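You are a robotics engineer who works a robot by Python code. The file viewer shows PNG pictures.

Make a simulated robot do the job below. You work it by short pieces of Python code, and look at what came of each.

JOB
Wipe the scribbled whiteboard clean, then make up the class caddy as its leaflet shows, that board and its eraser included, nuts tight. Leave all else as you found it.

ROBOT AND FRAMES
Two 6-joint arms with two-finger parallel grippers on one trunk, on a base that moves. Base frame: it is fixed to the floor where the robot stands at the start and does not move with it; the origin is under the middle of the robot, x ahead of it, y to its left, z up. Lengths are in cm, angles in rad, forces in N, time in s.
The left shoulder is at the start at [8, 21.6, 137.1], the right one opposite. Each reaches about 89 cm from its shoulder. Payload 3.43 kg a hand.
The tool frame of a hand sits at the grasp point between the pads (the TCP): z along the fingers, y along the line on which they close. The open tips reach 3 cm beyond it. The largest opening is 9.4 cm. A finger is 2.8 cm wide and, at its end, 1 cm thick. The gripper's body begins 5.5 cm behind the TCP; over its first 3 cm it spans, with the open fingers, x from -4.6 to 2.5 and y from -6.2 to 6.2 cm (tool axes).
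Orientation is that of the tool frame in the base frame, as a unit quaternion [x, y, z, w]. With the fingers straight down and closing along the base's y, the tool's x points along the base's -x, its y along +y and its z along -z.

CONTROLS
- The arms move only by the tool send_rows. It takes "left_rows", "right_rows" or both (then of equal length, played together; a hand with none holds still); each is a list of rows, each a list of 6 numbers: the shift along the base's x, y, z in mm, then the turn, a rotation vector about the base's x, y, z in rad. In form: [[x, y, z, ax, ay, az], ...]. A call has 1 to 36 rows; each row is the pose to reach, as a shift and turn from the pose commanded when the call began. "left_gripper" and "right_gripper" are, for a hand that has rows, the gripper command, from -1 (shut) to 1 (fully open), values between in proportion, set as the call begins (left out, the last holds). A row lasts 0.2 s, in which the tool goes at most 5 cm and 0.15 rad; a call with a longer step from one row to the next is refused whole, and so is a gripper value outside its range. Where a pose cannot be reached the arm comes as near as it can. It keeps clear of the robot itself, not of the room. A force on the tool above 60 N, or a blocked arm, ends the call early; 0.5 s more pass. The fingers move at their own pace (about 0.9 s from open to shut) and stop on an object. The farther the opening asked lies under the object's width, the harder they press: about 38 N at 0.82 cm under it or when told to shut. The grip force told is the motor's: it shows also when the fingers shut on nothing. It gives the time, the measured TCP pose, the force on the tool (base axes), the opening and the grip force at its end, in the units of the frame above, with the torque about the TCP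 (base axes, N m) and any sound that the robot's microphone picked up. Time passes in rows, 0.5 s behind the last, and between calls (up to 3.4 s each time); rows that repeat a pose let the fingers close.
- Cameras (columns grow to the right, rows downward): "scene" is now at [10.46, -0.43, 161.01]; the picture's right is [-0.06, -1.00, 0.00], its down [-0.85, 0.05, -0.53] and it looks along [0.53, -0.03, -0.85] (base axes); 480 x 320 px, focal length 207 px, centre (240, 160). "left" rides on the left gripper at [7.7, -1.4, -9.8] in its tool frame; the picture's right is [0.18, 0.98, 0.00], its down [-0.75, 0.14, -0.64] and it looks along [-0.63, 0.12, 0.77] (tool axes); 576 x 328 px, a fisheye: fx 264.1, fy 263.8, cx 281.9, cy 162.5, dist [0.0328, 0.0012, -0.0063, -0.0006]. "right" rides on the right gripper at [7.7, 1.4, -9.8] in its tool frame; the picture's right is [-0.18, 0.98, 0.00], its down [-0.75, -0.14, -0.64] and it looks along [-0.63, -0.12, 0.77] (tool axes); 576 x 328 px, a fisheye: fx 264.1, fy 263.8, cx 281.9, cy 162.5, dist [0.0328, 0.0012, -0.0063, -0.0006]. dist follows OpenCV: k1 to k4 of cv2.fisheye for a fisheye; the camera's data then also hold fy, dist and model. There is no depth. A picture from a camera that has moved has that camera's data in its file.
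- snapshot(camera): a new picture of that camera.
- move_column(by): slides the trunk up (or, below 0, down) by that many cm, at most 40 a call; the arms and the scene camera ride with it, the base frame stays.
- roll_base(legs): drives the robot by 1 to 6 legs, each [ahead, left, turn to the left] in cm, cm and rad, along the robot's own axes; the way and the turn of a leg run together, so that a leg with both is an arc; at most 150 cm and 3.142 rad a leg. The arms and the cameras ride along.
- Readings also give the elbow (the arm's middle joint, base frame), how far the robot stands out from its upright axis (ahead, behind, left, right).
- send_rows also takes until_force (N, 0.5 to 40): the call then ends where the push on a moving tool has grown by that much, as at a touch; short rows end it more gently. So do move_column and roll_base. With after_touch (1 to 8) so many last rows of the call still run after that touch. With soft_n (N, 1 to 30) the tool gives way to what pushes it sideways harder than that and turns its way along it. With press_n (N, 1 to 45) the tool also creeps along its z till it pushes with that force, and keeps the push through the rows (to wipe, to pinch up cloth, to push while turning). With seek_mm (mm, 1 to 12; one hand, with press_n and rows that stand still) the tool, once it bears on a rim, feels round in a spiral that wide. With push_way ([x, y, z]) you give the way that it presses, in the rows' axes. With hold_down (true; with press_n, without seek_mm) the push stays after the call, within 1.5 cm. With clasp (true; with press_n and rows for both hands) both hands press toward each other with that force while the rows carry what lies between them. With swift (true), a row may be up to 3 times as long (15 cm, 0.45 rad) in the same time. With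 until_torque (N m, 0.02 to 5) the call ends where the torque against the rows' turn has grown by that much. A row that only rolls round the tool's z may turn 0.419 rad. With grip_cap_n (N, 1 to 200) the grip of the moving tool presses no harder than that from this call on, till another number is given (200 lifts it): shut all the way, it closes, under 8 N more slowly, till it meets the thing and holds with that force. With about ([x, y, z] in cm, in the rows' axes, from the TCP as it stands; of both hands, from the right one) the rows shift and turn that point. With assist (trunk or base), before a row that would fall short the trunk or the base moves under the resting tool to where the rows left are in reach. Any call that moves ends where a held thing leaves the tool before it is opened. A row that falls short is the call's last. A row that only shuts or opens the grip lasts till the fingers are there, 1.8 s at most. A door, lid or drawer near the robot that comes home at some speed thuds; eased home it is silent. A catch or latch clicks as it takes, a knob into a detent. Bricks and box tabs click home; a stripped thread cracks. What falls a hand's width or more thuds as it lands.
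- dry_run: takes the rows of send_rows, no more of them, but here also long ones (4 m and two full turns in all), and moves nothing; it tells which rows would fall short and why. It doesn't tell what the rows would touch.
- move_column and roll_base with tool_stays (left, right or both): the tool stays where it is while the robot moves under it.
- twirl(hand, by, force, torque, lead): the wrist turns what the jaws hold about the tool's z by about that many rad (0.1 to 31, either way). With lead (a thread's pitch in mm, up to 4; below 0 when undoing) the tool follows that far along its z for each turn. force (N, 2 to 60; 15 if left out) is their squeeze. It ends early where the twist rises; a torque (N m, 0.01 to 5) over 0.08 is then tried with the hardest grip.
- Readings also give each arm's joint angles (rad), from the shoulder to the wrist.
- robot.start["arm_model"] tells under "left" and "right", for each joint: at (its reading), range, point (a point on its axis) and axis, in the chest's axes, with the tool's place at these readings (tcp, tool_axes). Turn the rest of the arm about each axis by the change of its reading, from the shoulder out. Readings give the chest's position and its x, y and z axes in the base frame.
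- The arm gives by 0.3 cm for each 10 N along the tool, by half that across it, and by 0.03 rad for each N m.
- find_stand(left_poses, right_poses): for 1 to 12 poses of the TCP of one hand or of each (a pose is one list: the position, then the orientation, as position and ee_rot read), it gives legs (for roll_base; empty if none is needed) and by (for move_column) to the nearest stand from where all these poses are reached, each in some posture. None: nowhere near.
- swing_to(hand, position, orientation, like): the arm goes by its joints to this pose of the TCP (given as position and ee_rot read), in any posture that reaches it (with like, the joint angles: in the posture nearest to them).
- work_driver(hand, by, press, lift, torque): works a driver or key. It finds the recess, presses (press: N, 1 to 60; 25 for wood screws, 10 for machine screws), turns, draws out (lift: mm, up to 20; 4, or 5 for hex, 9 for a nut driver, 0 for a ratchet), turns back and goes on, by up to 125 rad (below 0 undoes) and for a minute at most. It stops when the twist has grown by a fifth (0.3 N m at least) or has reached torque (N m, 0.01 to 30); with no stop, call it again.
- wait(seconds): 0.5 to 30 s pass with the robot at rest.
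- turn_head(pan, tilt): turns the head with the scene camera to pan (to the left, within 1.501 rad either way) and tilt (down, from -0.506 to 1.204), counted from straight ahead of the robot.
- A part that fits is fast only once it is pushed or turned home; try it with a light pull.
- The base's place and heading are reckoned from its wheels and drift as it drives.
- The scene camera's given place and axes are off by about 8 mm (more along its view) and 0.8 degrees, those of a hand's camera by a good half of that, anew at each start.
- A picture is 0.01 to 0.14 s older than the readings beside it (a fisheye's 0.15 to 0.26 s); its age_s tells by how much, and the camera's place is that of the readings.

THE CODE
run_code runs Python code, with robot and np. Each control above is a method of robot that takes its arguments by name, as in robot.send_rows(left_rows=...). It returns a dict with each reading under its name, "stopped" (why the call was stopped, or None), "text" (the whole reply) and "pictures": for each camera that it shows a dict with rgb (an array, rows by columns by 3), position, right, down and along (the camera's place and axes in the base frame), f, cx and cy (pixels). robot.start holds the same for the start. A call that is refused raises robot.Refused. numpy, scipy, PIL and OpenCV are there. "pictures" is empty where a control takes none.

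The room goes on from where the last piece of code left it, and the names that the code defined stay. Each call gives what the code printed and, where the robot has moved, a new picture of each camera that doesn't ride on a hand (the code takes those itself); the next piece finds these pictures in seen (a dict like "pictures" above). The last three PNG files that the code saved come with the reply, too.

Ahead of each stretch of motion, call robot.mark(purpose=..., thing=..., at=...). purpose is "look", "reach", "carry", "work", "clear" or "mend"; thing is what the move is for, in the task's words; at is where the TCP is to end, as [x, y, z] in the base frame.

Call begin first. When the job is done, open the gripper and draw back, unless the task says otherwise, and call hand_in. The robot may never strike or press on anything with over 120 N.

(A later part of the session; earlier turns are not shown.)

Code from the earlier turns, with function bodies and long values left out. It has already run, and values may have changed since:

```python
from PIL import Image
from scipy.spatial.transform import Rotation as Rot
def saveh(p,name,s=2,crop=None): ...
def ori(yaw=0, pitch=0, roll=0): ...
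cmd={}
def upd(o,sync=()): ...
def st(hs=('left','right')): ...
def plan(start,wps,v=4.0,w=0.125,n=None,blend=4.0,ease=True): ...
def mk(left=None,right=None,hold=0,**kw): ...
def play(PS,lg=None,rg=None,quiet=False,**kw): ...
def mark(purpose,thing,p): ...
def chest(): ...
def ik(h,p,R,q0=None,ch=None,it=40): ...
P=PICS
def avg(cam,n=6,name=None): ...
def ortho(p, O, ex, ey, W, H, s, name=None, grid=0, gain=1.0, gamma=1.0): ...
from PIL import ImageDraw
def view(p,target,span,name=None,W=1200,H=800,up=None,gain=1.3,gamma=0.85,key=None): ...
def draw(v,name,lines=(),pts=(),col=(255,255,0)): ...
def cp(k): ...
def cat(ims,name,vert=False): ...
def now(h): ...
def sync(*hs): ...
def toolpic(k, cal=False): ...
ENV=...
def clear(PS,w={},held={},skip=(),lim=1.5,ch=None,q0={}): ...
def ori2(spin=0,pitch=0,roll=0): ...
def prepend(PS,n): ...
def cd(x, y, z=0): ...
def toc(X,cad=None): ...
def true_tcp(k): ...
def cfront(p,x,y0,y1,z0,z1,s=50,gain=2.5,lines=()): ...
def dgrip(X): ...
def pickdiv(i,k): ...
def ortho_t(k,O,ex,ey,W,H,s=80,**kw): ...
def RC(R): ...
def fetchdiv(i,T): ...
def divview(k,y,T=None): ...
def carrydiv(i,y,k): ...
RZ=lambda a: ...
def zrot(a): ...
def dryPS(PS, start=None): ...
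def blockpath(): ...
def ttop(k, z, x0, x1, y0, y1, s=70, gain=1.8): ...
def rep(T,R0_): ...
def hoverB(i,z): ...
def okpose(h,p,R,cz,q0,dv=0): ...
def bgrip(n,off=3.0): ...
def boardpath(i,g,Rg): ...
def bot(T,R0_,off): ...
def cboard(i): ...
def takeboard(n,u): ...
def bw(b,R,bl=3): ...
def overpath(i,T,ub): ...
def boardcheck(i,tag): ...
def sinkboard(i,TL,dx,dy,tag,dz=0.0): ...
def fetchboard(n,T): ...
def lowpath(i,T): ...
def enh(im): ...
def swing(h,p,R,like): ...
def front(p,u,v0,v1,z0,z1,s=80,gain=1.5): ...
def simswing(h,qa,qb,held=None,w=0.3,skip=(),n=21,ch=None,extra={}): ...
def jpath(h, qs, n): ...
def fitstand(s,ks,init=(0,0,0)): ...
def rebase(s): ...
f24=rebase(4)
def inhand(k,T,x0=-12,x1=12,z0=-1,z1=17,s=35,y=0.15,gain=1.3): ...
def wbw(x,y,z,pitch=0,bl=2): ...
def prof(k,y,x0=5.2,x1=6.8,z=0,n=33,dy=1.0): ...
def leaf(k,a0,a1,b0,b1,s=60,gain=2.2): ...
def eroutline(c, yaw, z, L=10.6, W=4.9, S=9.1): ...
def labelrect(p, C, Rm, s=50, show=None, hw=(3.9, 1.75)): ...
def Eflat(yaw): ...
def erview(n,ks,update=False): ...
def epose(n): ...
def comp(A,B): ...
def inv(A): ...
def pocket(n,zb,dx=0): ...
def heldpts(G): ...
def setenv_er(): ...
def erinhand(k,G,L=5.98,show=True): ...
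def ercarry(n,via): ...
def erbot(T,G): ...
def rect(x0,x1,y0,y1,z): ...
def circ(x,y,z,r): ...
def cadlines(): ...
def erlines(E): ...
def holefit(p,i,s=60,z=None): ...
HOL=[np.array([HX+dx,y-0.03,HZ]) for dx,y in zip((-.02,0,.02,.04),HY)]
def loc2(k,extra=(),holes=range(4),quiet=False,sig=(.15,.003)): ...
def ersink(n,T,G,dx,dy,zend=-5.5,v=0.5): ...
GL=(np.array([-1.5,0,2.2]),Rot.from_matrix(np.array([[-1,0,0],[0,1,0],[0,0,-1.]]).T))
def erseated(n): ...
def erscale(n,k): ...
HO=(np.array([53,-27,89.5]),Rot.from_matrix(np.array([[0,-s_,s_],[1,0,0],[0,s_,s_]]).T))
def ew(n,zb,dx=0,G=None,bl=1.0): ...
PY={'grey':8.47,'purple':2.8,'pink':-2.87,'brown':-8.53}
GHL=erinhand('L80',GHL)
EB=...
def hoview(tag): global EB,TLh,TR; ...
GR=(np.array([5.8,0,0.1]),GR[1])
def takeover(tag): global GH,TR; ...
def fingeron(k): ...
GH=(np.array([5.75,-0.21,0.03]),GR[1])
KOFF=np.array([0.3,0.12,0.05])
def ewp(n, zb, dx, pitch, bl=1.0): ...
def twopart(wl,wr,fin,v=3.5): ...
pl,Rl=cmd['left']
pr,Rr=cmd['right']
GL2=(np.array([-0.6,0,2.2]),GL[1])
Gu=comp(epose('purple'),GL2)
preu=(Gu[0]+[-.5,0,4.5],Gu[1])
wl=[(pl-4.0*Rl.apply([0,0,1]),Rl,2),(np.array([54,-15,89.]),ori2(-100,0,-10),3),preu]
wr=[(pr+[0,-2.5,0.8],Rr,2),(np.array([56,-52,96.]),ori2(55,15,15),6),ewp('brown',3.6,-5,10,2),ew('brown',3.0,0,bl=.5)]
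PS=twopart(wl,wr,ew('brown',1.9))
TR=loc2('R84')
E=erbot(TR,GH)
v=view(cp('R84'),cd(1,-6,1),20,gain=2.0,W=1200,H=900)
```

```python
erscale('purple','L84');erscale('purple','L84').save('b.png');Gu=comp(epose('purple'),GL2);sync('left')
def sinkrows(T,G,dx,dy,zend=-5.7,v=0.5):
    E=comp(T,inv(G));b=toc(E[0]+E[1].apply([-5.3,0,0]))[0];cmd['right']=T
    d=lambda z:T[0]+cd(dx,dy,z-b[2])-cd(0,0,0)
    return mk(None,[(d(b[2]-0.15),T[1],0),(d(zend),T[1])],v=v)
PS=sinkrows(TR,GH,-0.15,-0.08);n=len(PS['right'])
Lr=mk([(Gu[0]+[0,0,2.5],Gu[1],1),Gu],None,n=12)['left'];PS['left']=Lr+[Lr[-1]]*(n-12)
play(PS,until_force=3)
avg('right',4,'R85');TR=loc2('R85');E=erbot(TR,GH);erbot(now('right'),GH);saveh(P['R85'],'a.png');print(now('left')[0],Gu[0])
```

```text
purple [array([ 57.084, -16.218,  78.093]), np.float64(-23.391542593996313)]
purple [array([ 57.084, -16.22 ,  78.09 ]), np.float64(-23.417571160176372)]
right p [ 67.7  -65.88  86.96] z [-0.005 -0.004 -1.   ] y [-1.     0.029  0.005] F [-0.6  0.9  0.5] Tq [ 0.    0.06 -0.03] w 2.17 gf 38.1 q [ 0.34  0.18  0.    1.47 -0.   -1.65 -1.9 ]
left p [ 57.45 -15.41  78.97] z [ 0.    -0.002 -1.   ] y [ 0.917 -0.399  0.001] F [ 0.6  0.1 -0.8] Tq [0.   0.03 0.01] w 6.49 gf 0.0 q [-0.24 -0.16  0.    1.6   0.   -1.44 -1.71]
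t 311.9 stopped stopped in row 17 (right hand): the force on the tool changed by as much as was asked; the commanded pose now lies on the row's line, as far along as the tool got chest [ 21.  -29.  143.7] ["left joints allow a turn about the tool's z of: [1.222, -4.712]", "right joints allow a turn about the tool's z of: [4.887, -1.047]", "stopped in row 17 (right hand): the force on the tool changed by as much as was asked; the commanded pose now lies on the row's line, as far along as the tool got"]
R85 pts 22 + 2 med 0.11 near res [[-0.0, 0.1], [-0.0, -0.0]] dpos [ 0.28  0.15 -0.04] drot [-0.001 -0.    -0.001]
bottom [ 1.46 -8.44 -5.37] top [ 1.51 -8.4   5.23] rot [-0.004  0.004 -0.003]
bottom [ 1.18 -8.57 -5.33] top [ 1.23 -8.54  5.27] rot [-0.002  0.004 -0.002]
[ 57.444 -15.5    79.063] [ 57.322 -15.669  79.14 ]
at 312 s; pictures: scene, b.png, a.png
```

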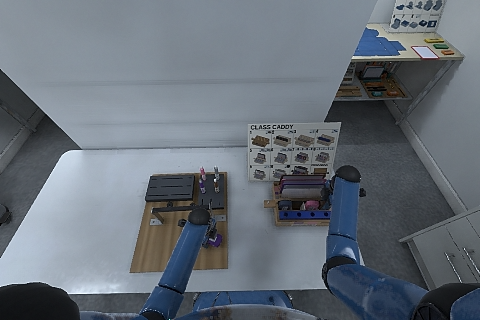

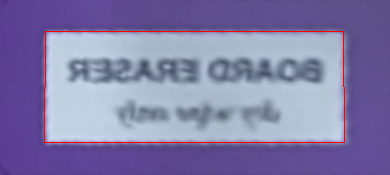

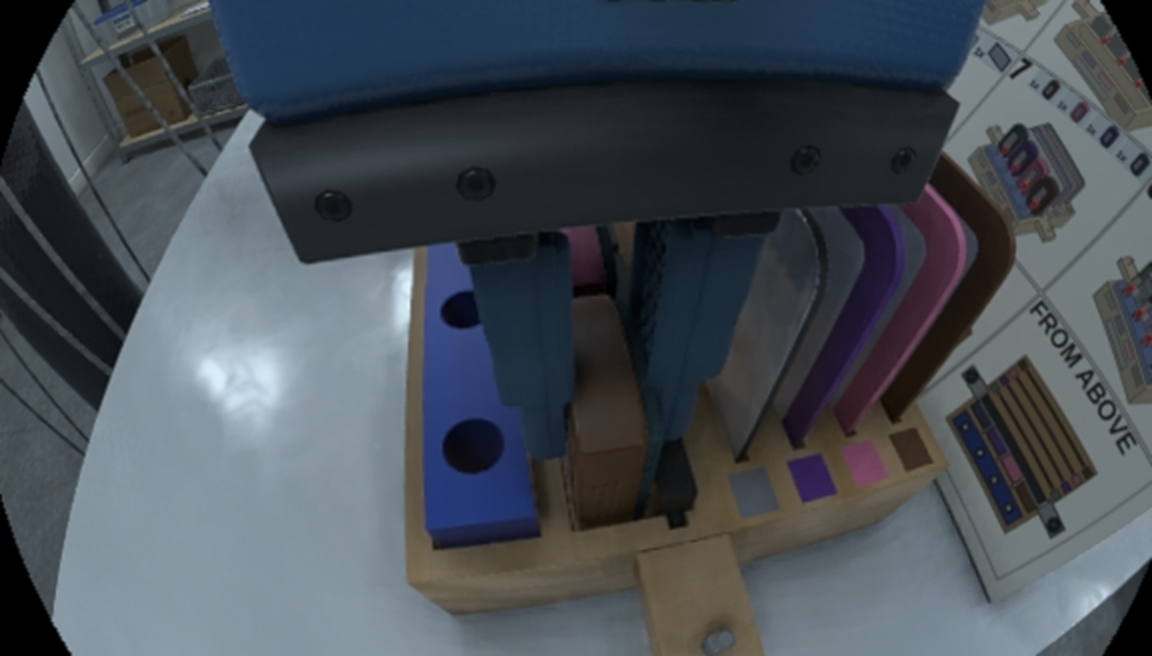

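```python
mark('reach','purple eraser',Gu[0]);sync()
play({h:[cmd[h]]*4 for h in cmd},lg=0,rg=3.8)
erseated('brown');ENV.pop('purple')
avg('left',5,'L86');GHL=erinhand('L86',GL2)
sync();pl,Rl=cmd['left'];pr,Rr=cmd['right']
HL=comp(HO,GHL);HL=(HL[0]-np.array([.28,.06,-.08]),HL[1]);HR=comp(HO,GR);preH=(HR[0]-np.array([.34,.1,.05])-4.0*HR[1].apply([0,0,1]),HR[1])
wl=[(pl+[-1,0,6],Rl,3),HL]
wr=[(pr+[0,0,5.0],Rr,2),(np.array([58,-52,96.]),ori2(50,15,15),6),preH]
PS=mk(wl,wr,v=4,w=.13)
clear(PS,w={'right':3.8},held={'left':heldpts(GHL)},lim=1.8)
if dryPS(PS):
    mark('carry','purple eraser',HL[0]);play(PS);hoview('87')
```

```text
left p [ 57.48 -15.39  78.97] z [ 0.    -0.002 -1.   ] y [ 0.917 -0.399  0.001] F [ 0.3 -0.3 -0.3] Tq [-0.01  0.03 -0.02] w 4.87 gf 37.9 q [-0.24 -0.16  0.    1.6   0.   -1.44 -1.71]
right p [ 67.59 -65.81  86.92] z [-0.005 -0.004 -1.   ] y [-1.     0.029  0.005] F [-0.5 -0.1  0.6] Tq [0.03 0.01 0.01] w 3.8 gf 0.1 q [ 0.34  0.18  0.    1.47 -0.   -1.65 -1.91]
t 313.5 stopped None chest [ 21.  -29.  143.7] ['left_mean force: [0.18, -0.1, -0.02]', 'right_mean force: [0.04, -0.08, 0.14]', "left joints allow a turn about the tool's z of: [1.222, -4.712]", "right joints allow a turn about the tool's z of: [4.887, -1.047]"]
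tool in eraser [-0.53  0.01  1.93] rot [-0.    -0.     0.002] W ends 2.204 2.2
18 rows; near: {('left', 'fing', 'table'): (1.61, 0), ('left', 'fing', 'tray'): (0.96, 0), ('left', 'held', 'table'): (1.53, 0), ('left', 'held', 'tray'): (0.88, 0), ('right', 'fing', 'cb0'): (1.4, 0), ('right', 'fing', 'brown'): (0.34, 0), 'hands': (1.79, 17)} | IK trouble: [] | q end {'left': [-0.11, -0.34, 0.0, 1.92, 0.78, -1.49, -1.46], 'right': [-0.12, -0.31, 0.0, 2.09, 0.78, -1.65, 0.21]}
dry: every row is in reach
left p [ 52.58 -25.38  90.52] z [-0.    -0.709 -0.705] y [ 1.     0.    -0.001] F [-0.3 -0.6  0. ] Tq [-0.   -0.03 -0.02] w 4.87 gf 37.8 q [-0.11 -0.34  0.    1.92  0.78 -1.48 -1.47]
right p [ 52.58 -33.82  96.58] z [ 0.001  0.707 -0.707] y [-0.002  0.707  0.707] F [-0.2 -0.2 -0.1] Tq [-0.01 -0.01  0.  ] w 3.8 gf 0.0 q [-0.13 -0.31  0.    2.09  0.78 -1.64  0.22]
t 317.6 stopped None chest [ 21.  -29.  143.7] ["left joints allow a turn about the tool's z of: [1.396, -4.363]", "right joints allow a turn about the tool's z of: [2.793, -3.142]"]
L87 pts 42 + 0 med 0.13 near res [] dpos [ 0.2  -0.05 -0.03] drot [ 0.005 -0.    -0.   ]
R87 pts 7 + 1 med 0.22 near res [[-0.3, -0.0]] dpos [0.29 0.11 0.11] drot [ 0.002 -0.004  0.001]
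right tool in eraser [ 9.6  -0.01  0.28] [ 0.003 -0.001 -0.002]
at 318 s; pictures: scene, b.png, a.png
```

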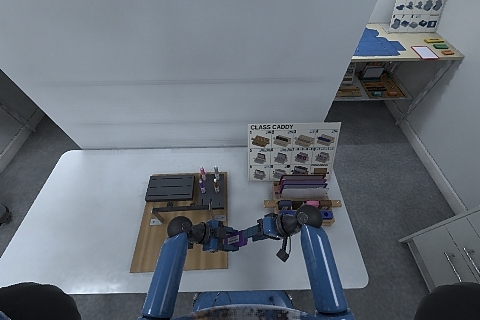

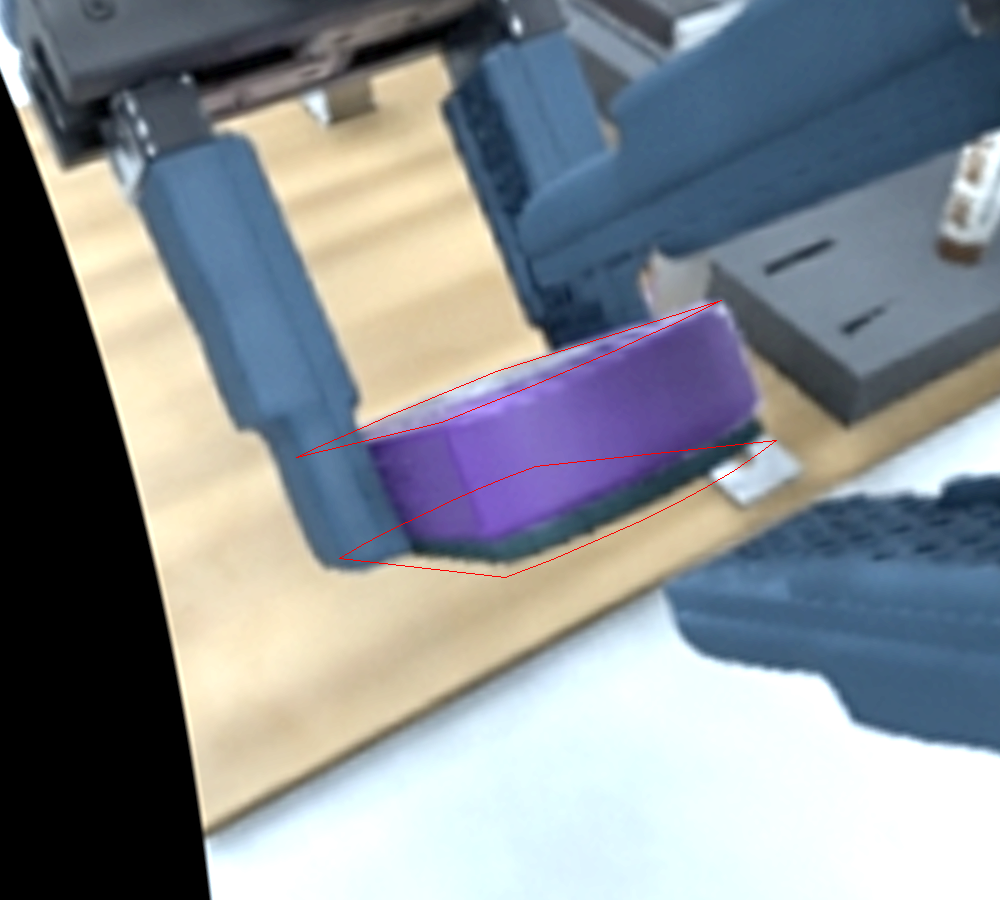

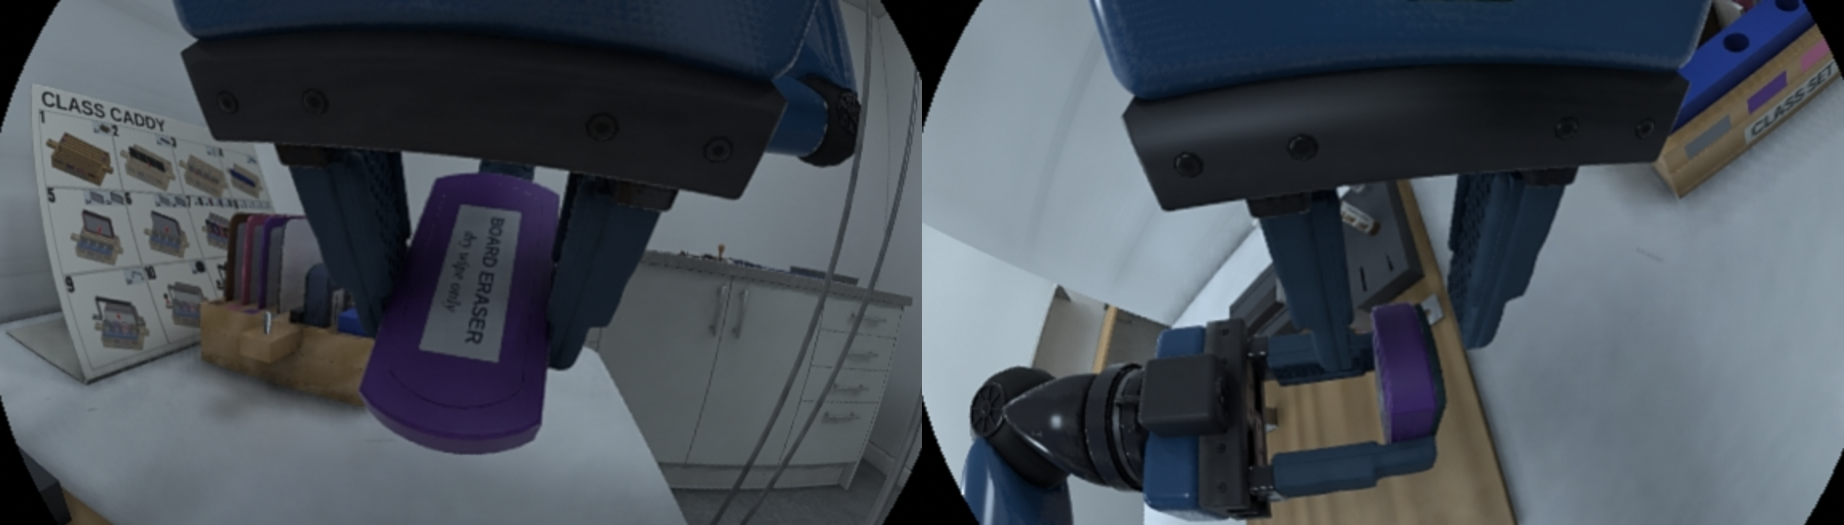

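```python
mark('reach','purple eraser',comp(EB,GR)[0])
GR=(np.array([5.8,0.08,0.1]),GR[1])
takeover('88')
def fingeron(k,G):
    E=inv(G);Rm=E[1].as_matrix();p=toolpic(k,True);s=150
    im=Image.fromarray(ortho(p,E[0]+Rm@np.array([2.75,3,3.0]),-Rm[:,1],-Rm[:,2],6,3,s,gain=3,gamma=.8));dr=ImageDraw.Draw(im,'RGBA')
    for w_ in np.arange(-2.5,3,.5): x=(3-w_)*s;dr.line([(x,0),(x,im.height)],fill=(0,255,255,70));dr.text((x+2,2),'%g'%w_,fill=(255,255,0))
    for n_ in (1.15,2.15): y=(3-n_)*s;dr.line([(0,y),(im.width,y)],fill=(255,0,0,120))
    return im
fingeron('L88',GHL).save('b.png')
```

```text
right p [ 52.67 -31.32  93.62] z [ 0.001  0.707 -0.707] y [-0.002  0.707  0.707] F [-0.3 -1.2  0. ] Tq [0.02 0.01 0.  ] w 3.8 gf 0.0 q [-0.23 -0.3   0.    1.99  0.77 -1.52  0.23]
t 319.5 stopped None chest [ 21.  -29.  143.7] ["right joints allow a turn about the tool's z of: [2.793, -3.142]"]
right p [ 52.68 -31.33  93.57] z [-0.     0.706 -0.708] y [0.003 0.708 0.706] F [-1.  -0.4  0.3] Tq [-0.02  0.02 -0.01] w 2.21 gf 37.7 q [-0.23 -0.3   0.    1.99  0.76 -1.52  0.23]
t 321.1 stopped None chest [ 21.  -29.  143.7] ['left_mean force: [-0.21, 0.18, 0.02]', 'right_mean force: [-0.14, -0.09, 0.04]', "right joints allow a turn about the tool's z of: [2.793, -3.142]"]
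L88 pts 42 + 0 med 0.11 near res [] dpos [ 0.21  0.   -0.09] drot [0.003 0.001 0.002]
R88 pts 5 + 0 med 0.23 near res [] dpos [0.28 0.13 0.12] drot [ 0.001 -0.003  0.002]
right tool in eraser [ 5.9   0.15 -0.02] [-0.003 -0.001 -0.001]
at 321 s; pictures: scene, a.png, b.png
```

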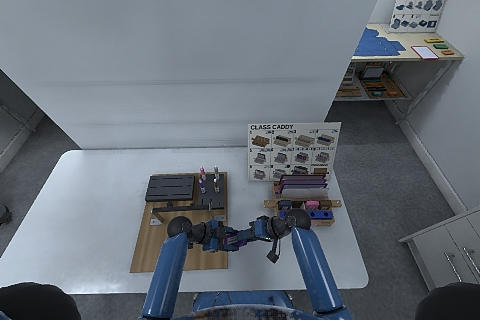

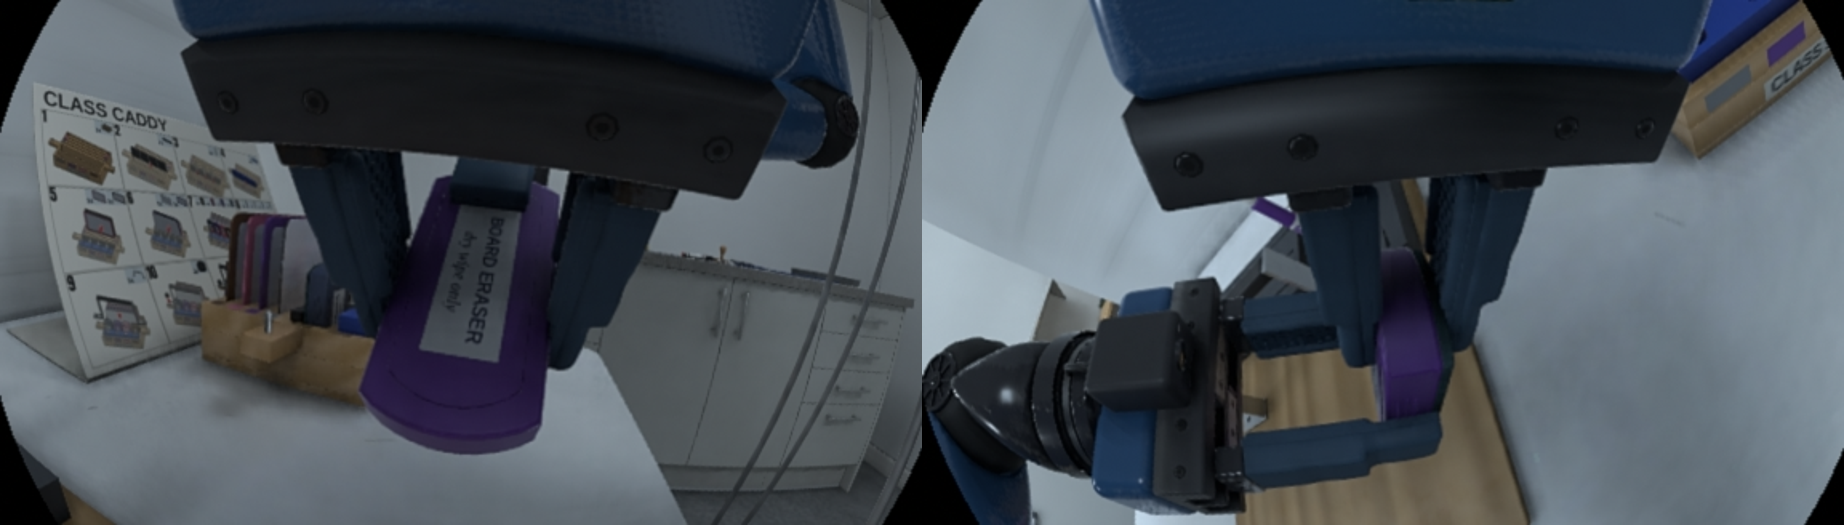

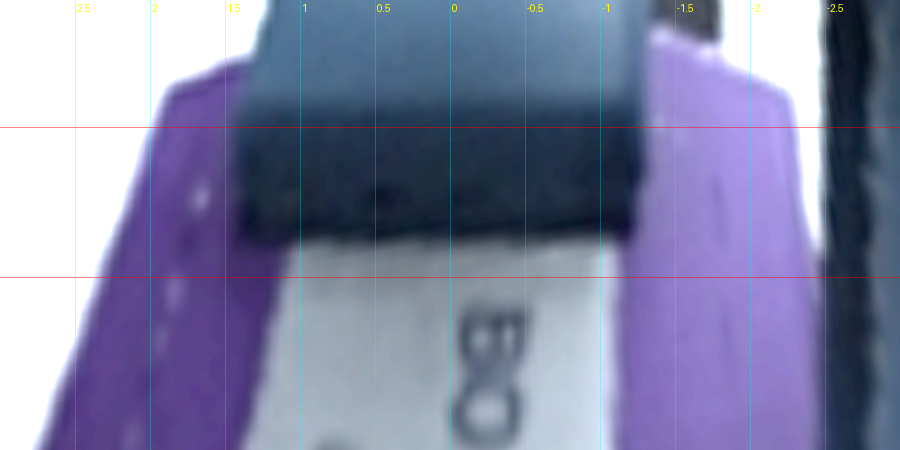

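```python
GH=(np.array([5.9,0.12,0.03]),GR[1]);KOFF=np.array([0.3,0.18,-0.05])
sync();pl,Rl=cmd['left'];pr,Rr=cmd['right']
LPARK=(np.array([50,-2,90.]),ori2(-90,0,-35))
wl=[(pl-4.0*Rl.apply([0,0,1]),Rl,2),LPARK]
wr=[(pr+[0,-2.5,0.8],Rr,2),(np.array([55,-46,96.]),ori2(55,17,15),5),ewp('purple',3.8,-6,10,1.5),ewp('purple',3.4,-2.8,5,1),ew('purple',3.0,0,bl=.5)]
PS=twopart(wl,wr,ew('purple',1.9))
clear(PS,w={'left':6.5},held={'right':heldpts(GH)},lim=2)
if dryPS(PS):
    mark('carry','purple eraser',ew('purple',-5.2)[0])
    play(prepend(PS,3),lg=6.5)
    avg('right',6,'R89');avg('left',5,'L89');TR=loc2('R89');E=erbot(TR,GH);erbot(now('right'),GH)
    v=view(cp('R89'),cd(1,3,1),20,gain=2.0,W=1200,H=900);draw(v,'b',cadlines()+[(l,'red') for l in erlines(E)])
    cat([Image.fromarray(P[k]['rgb']).resize((922,525)).rotate(180) for k in ('L89','R89')],'a')
```

```text
24 rows; near: {'hands': (0.78, 0), ('right', 'held', 'geraser'): (0.99, 23), ('right', 'held', 'pink'): (0.58, 18), ('right', 'held', 'cd1'): (0.55, 23), ('right', 'held', 'cd2'): (0.7, 23), ('right', 'held', 'cblock'): (1.08, 23), ('right', 'held', 'cstrip'): (1.25, 23)} | IK trouble: [('left', 19, 0.0, 0.01, 5), ('left', 20, 0.0, -0.0, 5), ('left', 21, 0.0, -0.01, 5), ('left', 22, 0.0, -0.02, 5)] | q end {'right': [0.06, 0.13, 0.0, 1.76, 0.0, -1.89, -1.63], 'left': [0.74, -0.24, 0.0, 1.9, 0.51, -2.03, -2.13]}
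dry: left hand would fall short: row 17, 18, 19, 20, 21, 22, 23, 24 (row 17: the arm would meet the robot's body; short by 0.4 cm and 0.0 rad; the last pose is in reach with the trunk moved by 5.0 cm; with assist the robot looks for a place from which the rows are in reach)
at 321 s; pictures: scene
```

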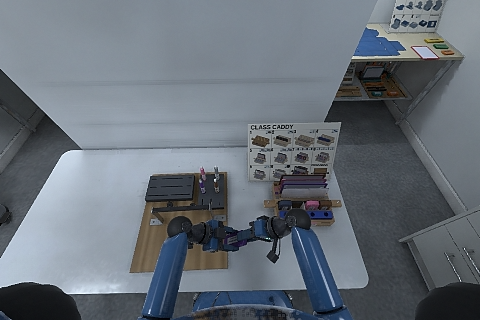

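```python
LPARK=(np.array([54,-9,88.]),ori(-45,35));c,C=chest()
for cz in (143.7,136,132): print(ik('left',*LPARK,q0=[0,0,0,2,0,-1,-1],ch=(np.array([c[0],c[1],cz]),C),it=100))
wl=[(pl-4.0*Rl.apply([0,0,1]),Rl,2),LPARK]
PS=twopart(wl,wr,ew('purple',1.9))
clear(PS,w={'left':6.5},held={'right':heldpts(GH)},lim=2)
if dryPS(PS):
    mark('carry','purple eraser',ew('purple',-5.2)[0])
    play(prepend(PS,3),lg=6.5)
    avg('right',6,'R89');avg('left',5,'L89');TR=loc2('R89');E=erbot(TR,GH);erbot(now('right'),GH)
    v=view(cp('R89'),cd(1,3,1),20,gain=2.0,W=1200,H=900);draw(v,'b',cadlines()+[(l,'red') for l in erlines(E)])
    cat([Image.fromarray(P[k]['rgb']).resize((922,525)).rotate(180) for k in ('L89','R89')],'a')
```

```text
(array([ 0.439, -0.495,  0.   ,  2.016,  0.584, -1.318, -1.287]), np.float64(0.004299821471930908), np.float64(0.5494446849000245), 3)
(array([ 0.439, -0.506,  0.   ,  2.264,  0.564, -1.517, -1.157]), np.float64(0.002544461729174124), np.float64(0.3019030683782935), 3)
(array([ 0.439, -0.488,  0.   ,  2.38 ,  0.564, -1.631, -1.086]), np.float64(0.0031559457058497526), np.float64(0.18527916082215512), 3)
24 rows; near: {'hands': (0.79, 0), ('right', 'held', 'geraser'): (0.99, 23), ('right', 'held', 'pink'): (0.58, 18), ('right', 'held', 'cd1'): (0.55, 23), ('right', 'held', 'cd2'): (0.7, 23), ('right', 'held', 'cblock'): (1.08, 23), ('right', 'held', 'cstrip'): (1.25, 23)} | IK trouble: [] | q end {'right': [0.06, 0.13, 0.0, 1.76, 0.0, -1.89, -1.63], 'left': [0.44, -0.5, 0.0, 2.02, 0.58, -1.32, -1.29]}
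dry: left hand would fall short: row 18, 19, 20, 21, 22, 23, 24 (row 18: the arm would meet the robot's body; short by 0.5 cm and 0.017 rad; no clear posture reaches the last pose from here; it does with the base 7.1 cm ahead and 7.1 to the left; it does with the tool turned by [-0.157, 0.175, -0.105] rad about the base axes; with assist the robot looks for a place from which the rows are in reach)
at 321 s; pictures: scene
```

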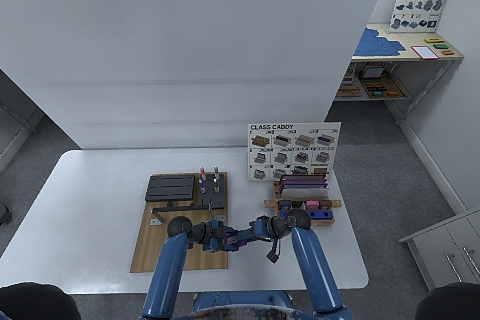

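```python
LPARK=(np.array([55.5,-14,88.]),ori(-45,33))
wl=[(pl-4.0*Rl.apply([0,0,1]),Rl,2),LPARK]
PS=twopart(wl,wr,ew('purple',1.9))
clear(PS,w={'left':6.5},held={'right':heldpts(GH)},lim=2.5)
if dryPS(PS):
    mark('carry','purple eraser',ew('purple',-5.2)[0])
    play(prepend(PS,3),lg=6.5)
    avg('right',6,'R89');avg('left',5,'L89');TR=loc2('R89');E=erbot(TR,GH);erbot(now('right'),GH)
    v=view(cp('R89'),cd(1,3,1),20,gain=2.0,W=1200,H=900);draw(v,'b',cadlines()+[(l,'red') for l in erlines(E)])
    cat([Image.fromarray(P[k]['rgb']).resize((922,525)).rotate(180) for k in ('L89','R89')],'a')
```

```text
24 rows; near: {'hands': (0.79, 0), ('right', 'held', 'geraser'): (0.99, 23), ('right', 'held', 'cd1'): (0.55, 23), ('right', 'held', 'cd2'): (0.7, 23), ('right', 'held', 'pink'): (0.58, 18), ('right', 'held', 'cblock'): (1.08, 23), ('right', 'held', 'cstrip'): (1.25, 23), ('right', 'held', 'caddy'): (2.15, 23)} | IK trouble: [] | q end {'right': [0.06, 0.13, 0.0, 1.76, 0.0, -1.89, -1.63], 'left': [0.12, -0.48, 0.0, 2.02, 0.47, -1.19, -0.97]}
dry: every row is in reach
right p [ 67.77 -54.43  94.56] z [-0.004  0.005 -1.   ] y [-1.     0.027  0.004] F [-0.6 -0.  -0.3] Tq [-0.02 -0.02  0.  ] w 2.17 gf 37.5 q [ 0.06  0.13  0.    1.77  0.   -1.9  -1.63]
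left p [ 55.35 -13.85  87.88] z [ 0.387 -0.384 -0.839] y [0.706 0.708 0.002] F [0.6 0.1 0.3] Tq [-0.01 -0.01  0.02] w 6.5 gf 0.0 q [ 0.12 -0.49  0.    2.02  0.47 -1.18 -0.98]
t 327.3 stopped None chest [ 21.  -29.  143.7] ["left joints allow a turn about the tool's z of: [1.92, -3.84]", "right joints allow a turn about the tool's z of: [4.538, -1.222]"]
R89 pts 32 + 2 med 0.11 near res [[-0.1, 0.1], [-0.0, -0.0]] dpos [0.32 0.21 0.04] drot [ 0.001 -0.002  0.   ]
bottom [1.43 2.8  2.2 ] top [ 1.44  2.75 12.8 ] rot [0.005 0.001 0.002]
bottom [1.07 2.57 2.15] top [ 1.1   2.53 12.75] rot [0.004 0.003 0.002]
at 327 s; pictures: scene, b.png, a.png
```

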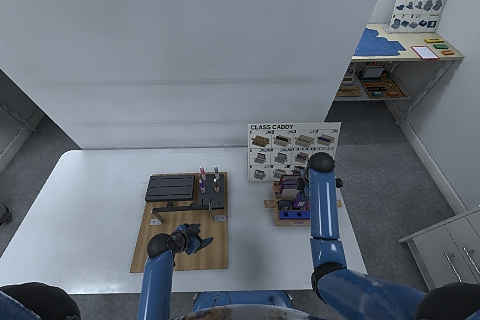

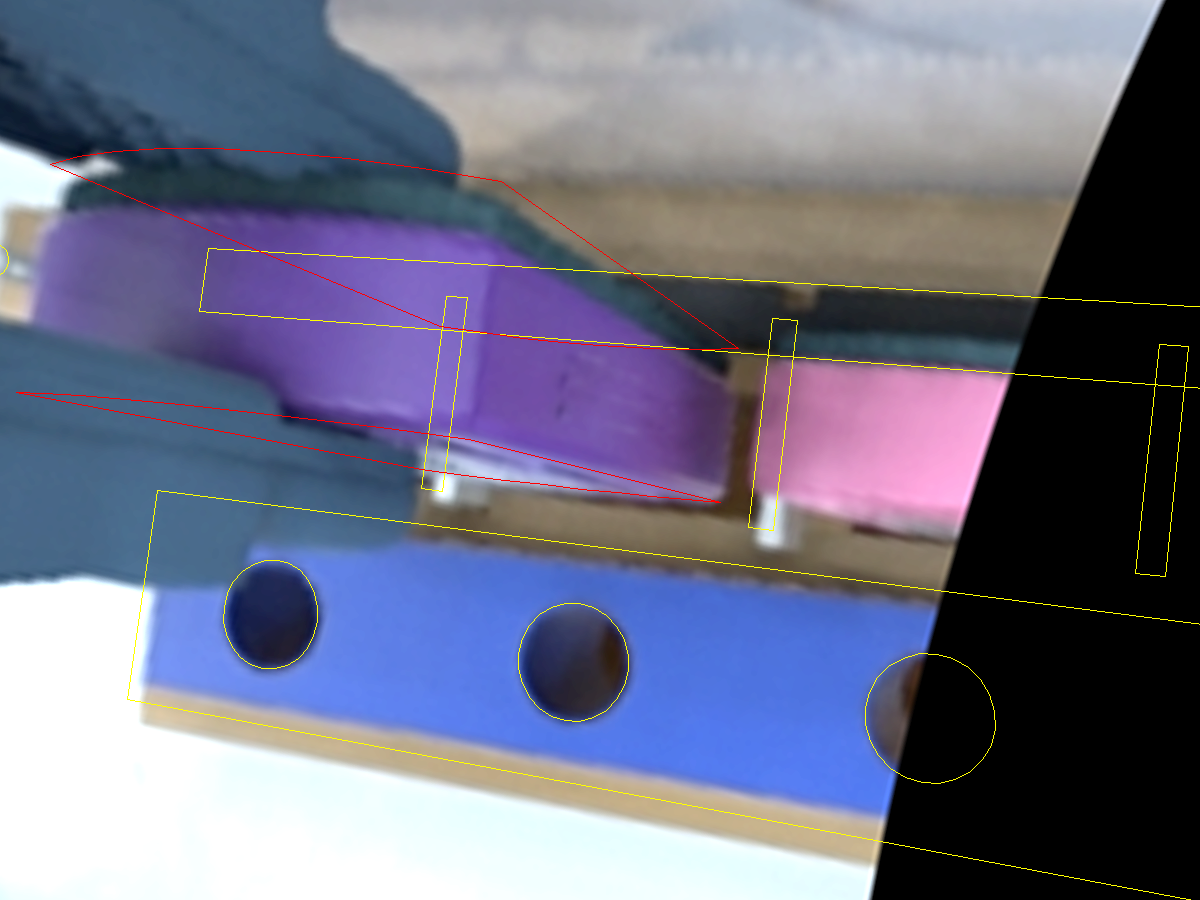

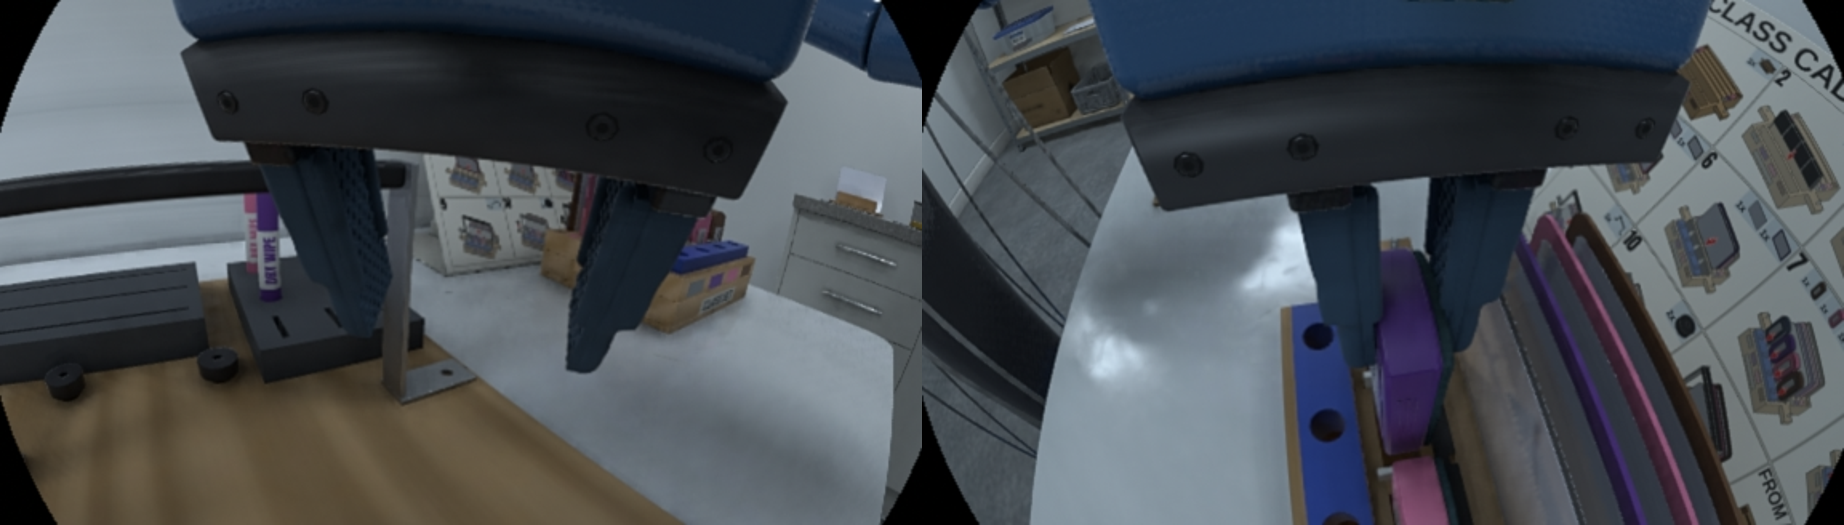

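```python
PS=sinkrows(TR,GH,0.0,0.0,zend=-5.8)
play(PS,until_force=3)
avg('right',4,'R90');TR=loc2('R90');E=erbot(TR,GH);erbot(now('right'),GH);saveh(P['R90'],'a.png')
MK={'grey':f24((84.97,-18.78,89.7)),'pink':f24((85.15,-12.21,89.7)),'purple':f24((77.99,-12.33,89.7)),'brown':f24((78.16,-18.83,89.7))}
def mlines(top_,bot_=None,r=0.8):
    bot_=np.r_[top_[:2],78.4] if bot_ is None else bot_
    return [[top_,bot_],[top_+0.55*np.array([np.cos(t),np.sin(t),0]) for t in np.linspace(0,6.3,13)],[bot_+r*np.array([np.cos(t),np.sin(t),0]) for t in np.linspace(0,6.3,13)]]
ims=[]
for k in ('L76','R76','R77','L60'):
    if k=='L60': loc2(k)
    v=view(cp(k),(82,-15.3,84),17,gain=1.8,W=480,H=560);draw(v,'t',[l for t in MK.values() for l in mlines(t)]);ims.append(Image.open('t.png').copy())
cat(ims,'b')
```

```text
right p [ 67.92 -54.26  87.29] z [-0.004  0.005 -1.   ] y [-1.     0.027  0.004] F [-0.1  0.2  0.8] Tq [-0.03  0.03  0.02] w 2.17 gf 38.0 q [ 0.06  0.11  0.    1.56  0.   -1.68 -1.63]
t 331.5 stopped stopped in row 18 (right hand): the force on the tool changed by as much as was asked; the commanded pose now lies on the row's line, as far along as the tool got chest [ 21.  -29.  143.7] ["right joints allow a turn about the tool's z of: [4.538, -1.222]", "stopped in row 18 (right hand): the force on the tool changed by as much as was asked; the commanded pose now lies on the row's line, as far along as the tool got"]
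R90 pts 8 + 3 med 0.16 near res [[-0.1, 0.1], [0.1, 0.0], [-0.1, -0.1]] dpos [ 0.31  0.12 -0.08] drot [-0.001  0.002  0.001]
bottom [ 1.42  2.81 -5.23] top [1.45 2.78 5.37] rot [0.003 0.003 0.003]
bottom [ 1.16  2.69 -5.15] top [1.17 2.66 5.45] rot [0.003 0.002 0.002]
L60 pts 44 + 0 med 0.23 near res [] dpos [ 0.34 -0.16  0.13] drot [-0.009 -0.001  0.011]
at 332 s; pictures: scene, a.png, t.png, b.png
```

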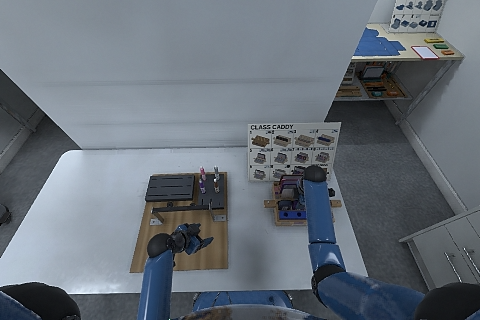

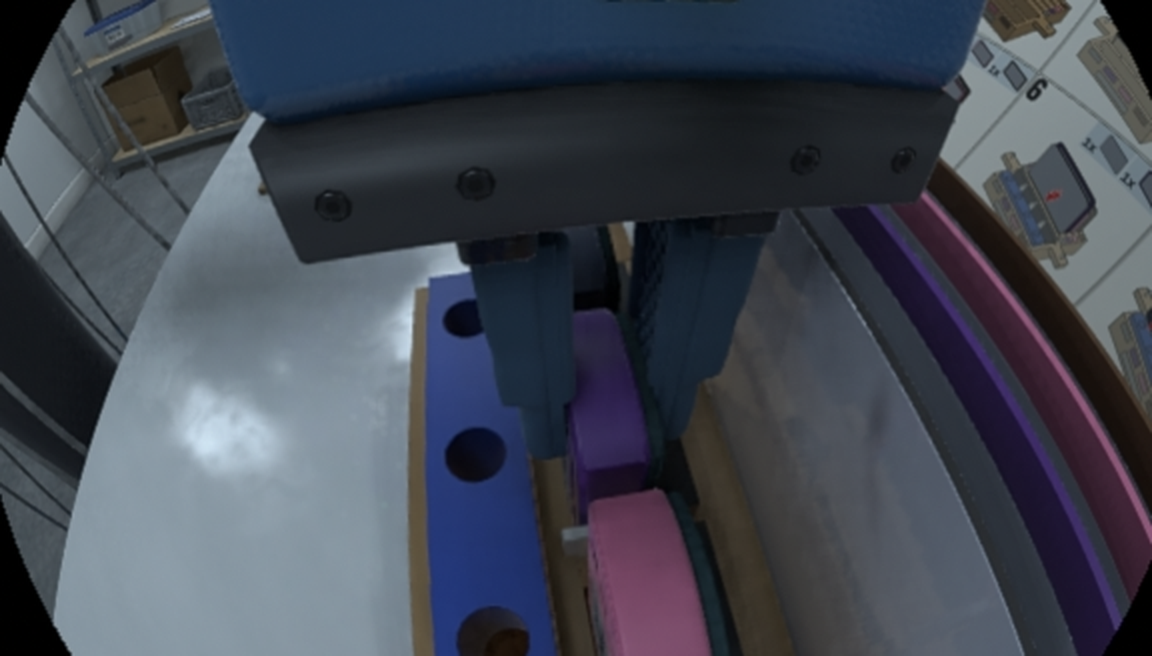

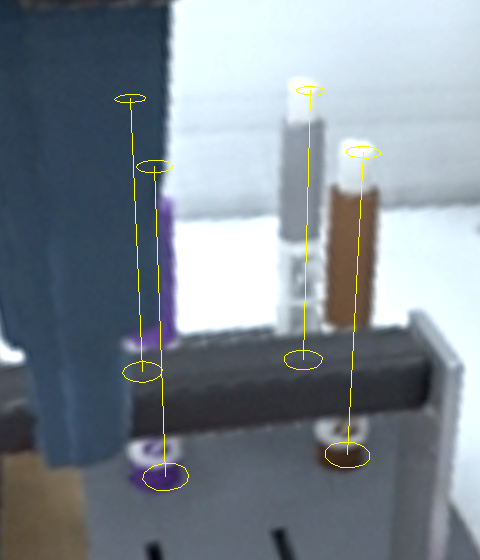

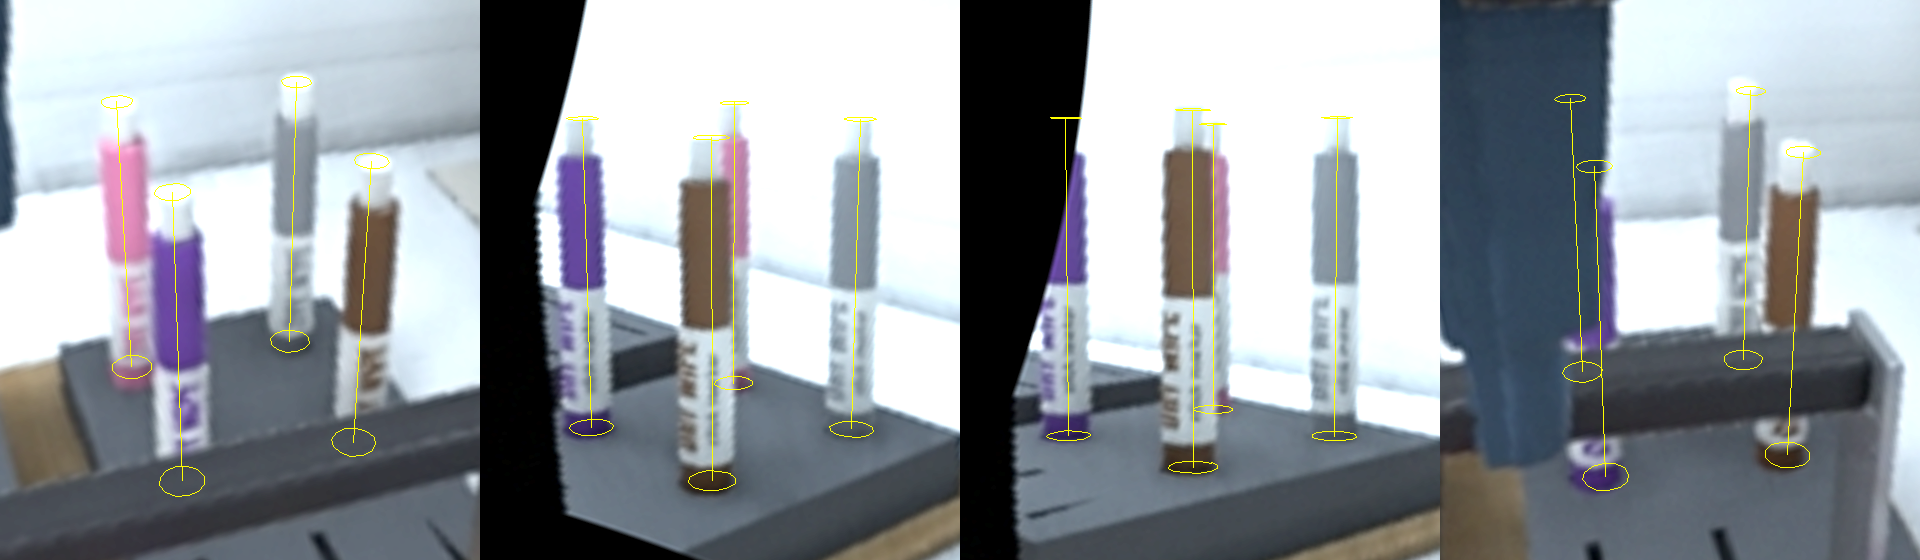

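```python
erseated('purple')
MN={'grey':'mgray','pink':'mpink','purple':'mpurp','brown':'mbrown'};HI={'grey':0,'purple':1,'pink':2,'brown':3}
def mgrip(n,yaw,pitch,dz=0): R=ori(yaw,pitch);return (MK[n]+[0,0,-3.0+dz]-R.apply([0,0,1.7]),R)
def mhole(n,zb,yaw,pitch): R=RC(ori(yaw,pitch));return (cd(*HOL[HI[n]][:2],zb+11.0)-R.apply([0,0,1.7]),R)
c,C=chest()
for cz in (143.7,138,135,132):
    ch=(np.array([c[0],c[1],cz]),C);print('chest',cz)
    for nm,T in [('pink',mgrip('pink',35,25)),('pinkup',mgrip('pink',35,25,5)),('grey',mgrip('grey',30,25)),('h3 up',mhole('brown',3,0,25)),('h3 dn',mhole('brown',-5.2,0,25)),('h0 up',mhole('grey',3,0,25))]:
        q,e,mg,j=ik('right',*T,q0=[0,0.2,0,1.3,0,-1.2,0],ch=ch,it=150);print('  ',nm,q.round(2),round(e,2),round(mg,2),j)
```

```text
chest 143.7
   pink [-0.62  0.98  0.    0.08  0.01 -0.62 -0.03] 2.48 0.05 3
   pinkup [-0.62  0.86  0.    0.47  0.01 -0.9  -0.02] 0.0 0.44 3
   grey [-0.54  0.72  0.    0.58  0.01 -0.86 -0.01] 0.0 0.55 3
   h3 up [ 0.47 -0.13  0.    2.07  0.19 -1.55 -0.44] 0.0 0.46 5
   h3 dn [ 0.47 -0.15  0.    1.84  0.2  -1.29 -0.49] 0.0 0.71 5
   h0 up [-0.12 -0.21  0.    2.15 -0.05 -1.5   0.12] 0.0 0.42 3
chest 138
   pink [-0.62  0.84  0.    0.54  0.01 -0.94 -0.02] 0.01 0.51 3
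   pinkup [-0.62  0.78  0.    0.82  0.01 -1.16 -0.02] 0.0 0.78 3
   grey [-0.54  0.64  0.    0.91  0.01 -1.12 -0.01] 0.0 0.88 3
   h3 up [ 0.47 -0.07  0.    2.2   0.2  -1.74 -0.4 ] 0.0 0.27 5
   h3 dn [ 0.47 -0.14  0.    2.    0.19 -1.47 -0.45] 0.0 0.54 5
   h0 up [-0.12 -0.16  0.    2.29 -0.05 -1.7   0.11] 0.0 0.28 3
chest 135
   pink [-0.62  0.79  0.    0.73  0.01 -1.08 -0.02] 0.0 0.69 3
   pinkup [-0.62  0.77  0.    0.92  0.01 -1.26 -0.02] 0.0 0.75 5
   grey [-0.54  0.63  0.    1.03  0.01 -1.22 -0.01] 0.0 0.79 5
   h3 up [ 0.47 -0.02  0.    2.26  0.2  -1.84 -0.38] 0.0 0.17 5
   h3 dn [ 0.47 -0.12  0.    2.08  0.19 -1.57 -0.44] 0.0 0.44 5
   h0 up [-0.12 -0.11  0.    2.35 -0.05 -1.81  0.1 ] 0.0 0.2 5
chest 132
   pink [-0.62  0.77  0.    0.86  0.01 -1.19 -0.02] 0.0 0.81 5
   pinkup [-0.62  0.78  0.    1.    0.01 -1.35 -0.02] 0.0 0.66 5
   grey [-0.54  0.63  0.    1.12  0.01 -1.31 -0.01] 0.0 0.7 5
   h3 up [ 0.47  0.03  0.    2.31  0.21 -1.94 -0.36] 0.0 0.07 5
   h3 dn [ 0.47 -0.09  0.    2.15  0.19 -1.66 -0.42] 0.0 0.34 5
   h0 up [-0.12 -0.05  0.    2.41 -0.06 -1.92  0.09] 0.0 0.09 5
at 332 s; pictures: none, as the robot has not moved
```

```python
MP=20;KM=np.array([0.3,0.15,0.0])
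def mpre(n,yaw): G=mgrip(n,yaw,MP);r=np.array([np.cos(np.radians(yaw)),np.sin(np.radians(yaw)),0]);return (G[0]-KM-3.2*r+[0,0,2.5],G[1])
sync();pr,Rr=cmd['right'];T=mpre('brown',33);Tu=(T[0]+[0,0,6.2],T[1])
PS=mk(None,[(pr+[0,0,6.5],Rr,2),(np.array([66,-40,96.]),ori(65,12),5),Tu],v=4,w=.13)
clear(PS,w={'right':3.8},lim=2.5)
ch=(chest()[0]+[0,0,-6.2],chest()[1])
print(ik('right',*mgrip('pink',35,MP),q0=[0,0.2,0,1.3,0,-1.2,0],ch=ch,it=150),ik('right',*mhole('brown',3,0,MP),q0=[0,0.2,0,1.3,0,-1.2,0],ch=ch,it=150))
if dryPS(PS):
    mark('reach','brown marker',mgrip('brown',33,MP)[0])
    PS=prepend(PS,3);PS['left']=[cmd['left']]*len(PS['right'])
    play(PS,rg=3.8,lg=3.8)
    o=robot.move_column(by=-6.2);upd(o);sync();st()
    avg('right',6,'R91');avg('left',5,'L91');avg('scene',4,'S91')
    cat([Image.fromarray(P[k]['rgb']).resize((922,525)).rotate(180) for k in ('L91','R91')],'a')
    v=view(cp('R91'),(80,-17,84),20,gain=1.6,W=1000,H=900);draw(v,'b',[l for t in MK.values() for l in mlines(t)])
```

```text
13 rows; near: {('right', 'fing', 'geraser'): (1.96, 0), ('right', 'fing', 'pink'): (1.91, 0), ('right', 'fing', 'cb0'): (1.31, 0), ('right', 'fing', 'purple'): (0.44, 0)} | IK trouble: [] | q end {'right': [-0.6, 0.38, 0.0, 1.45, 0.0, -1.49, -0.01]}
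(array([-0.621,  1.032,  0.   ,  0.185,  0.008, -0.865, -0.022]), np.float64(0.13973858769081443), np.float64(0.15016210208118008), 3) (array([ 0.447, -0.009,  0.   ,  2.18 ,  0.155, -1.851, -0.381]), np.float64(0.008049128034158779), np.float64(0.1562659752815545), 5)
dry: every row is in reach
right p [ 75.26 -20.78  96.78] z [ 0.287  0.185 -0.94 ] y [-0.543  0.84  -0.001] F [0.5 0.2 1. ] Tq [0. 0. 0.] w 3.78 gf 0.1 q [-0.6   0.38  0.    1.45  0.   -1.48 -0.  ]
left p [ 55.36 -13.87  87.86] z [ 0.387 -0.384 -0.839] y [0.706 0.708 0.002] F [-0.9 -0.7  0.4] Tq [-0.   -0.04  0.  ] w 3.76 gf 0.1 q [ 0.12 -0.49  0.    2.02  0.47 -1.18 -0.98]
t 335.6 stopped None chest [ 21.  -29.  143.7] ["left joints allow a turn about the tool's z of: [1.92, -3.84]", "right joints allow a turn about the tool's z of: [2.967, -2.967]"]
left p [ 55.43 -13.84  81.72] z [ 0.387 -0.384 -0.839] y [0.706 0.708 0.002] F [ 0.4 -0.3  0.1] Tq [0.01 0.01 0.06] w 3.76 gf 0.2 q [ 0.12 -0.49  0.    2.02  0.47 -1.18 -0.98]
right p [ 75.18 -20.85  90.78] z [ 0.287  0.187 -0.939] y [-0.545  0.838  0.001] F [-0.2 -0.3 -0.3] Tq [-0.01 -0.01 -0.01] w 3.78 gf 0.0 q [-0.6   0.38  0.    1.45  0.   -1.48 -0.  ]
t 336.9 stopped None chest [ 21.1 -29.1 137.7] []
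at 337 s; pictures: scene, a.png, b.png
```

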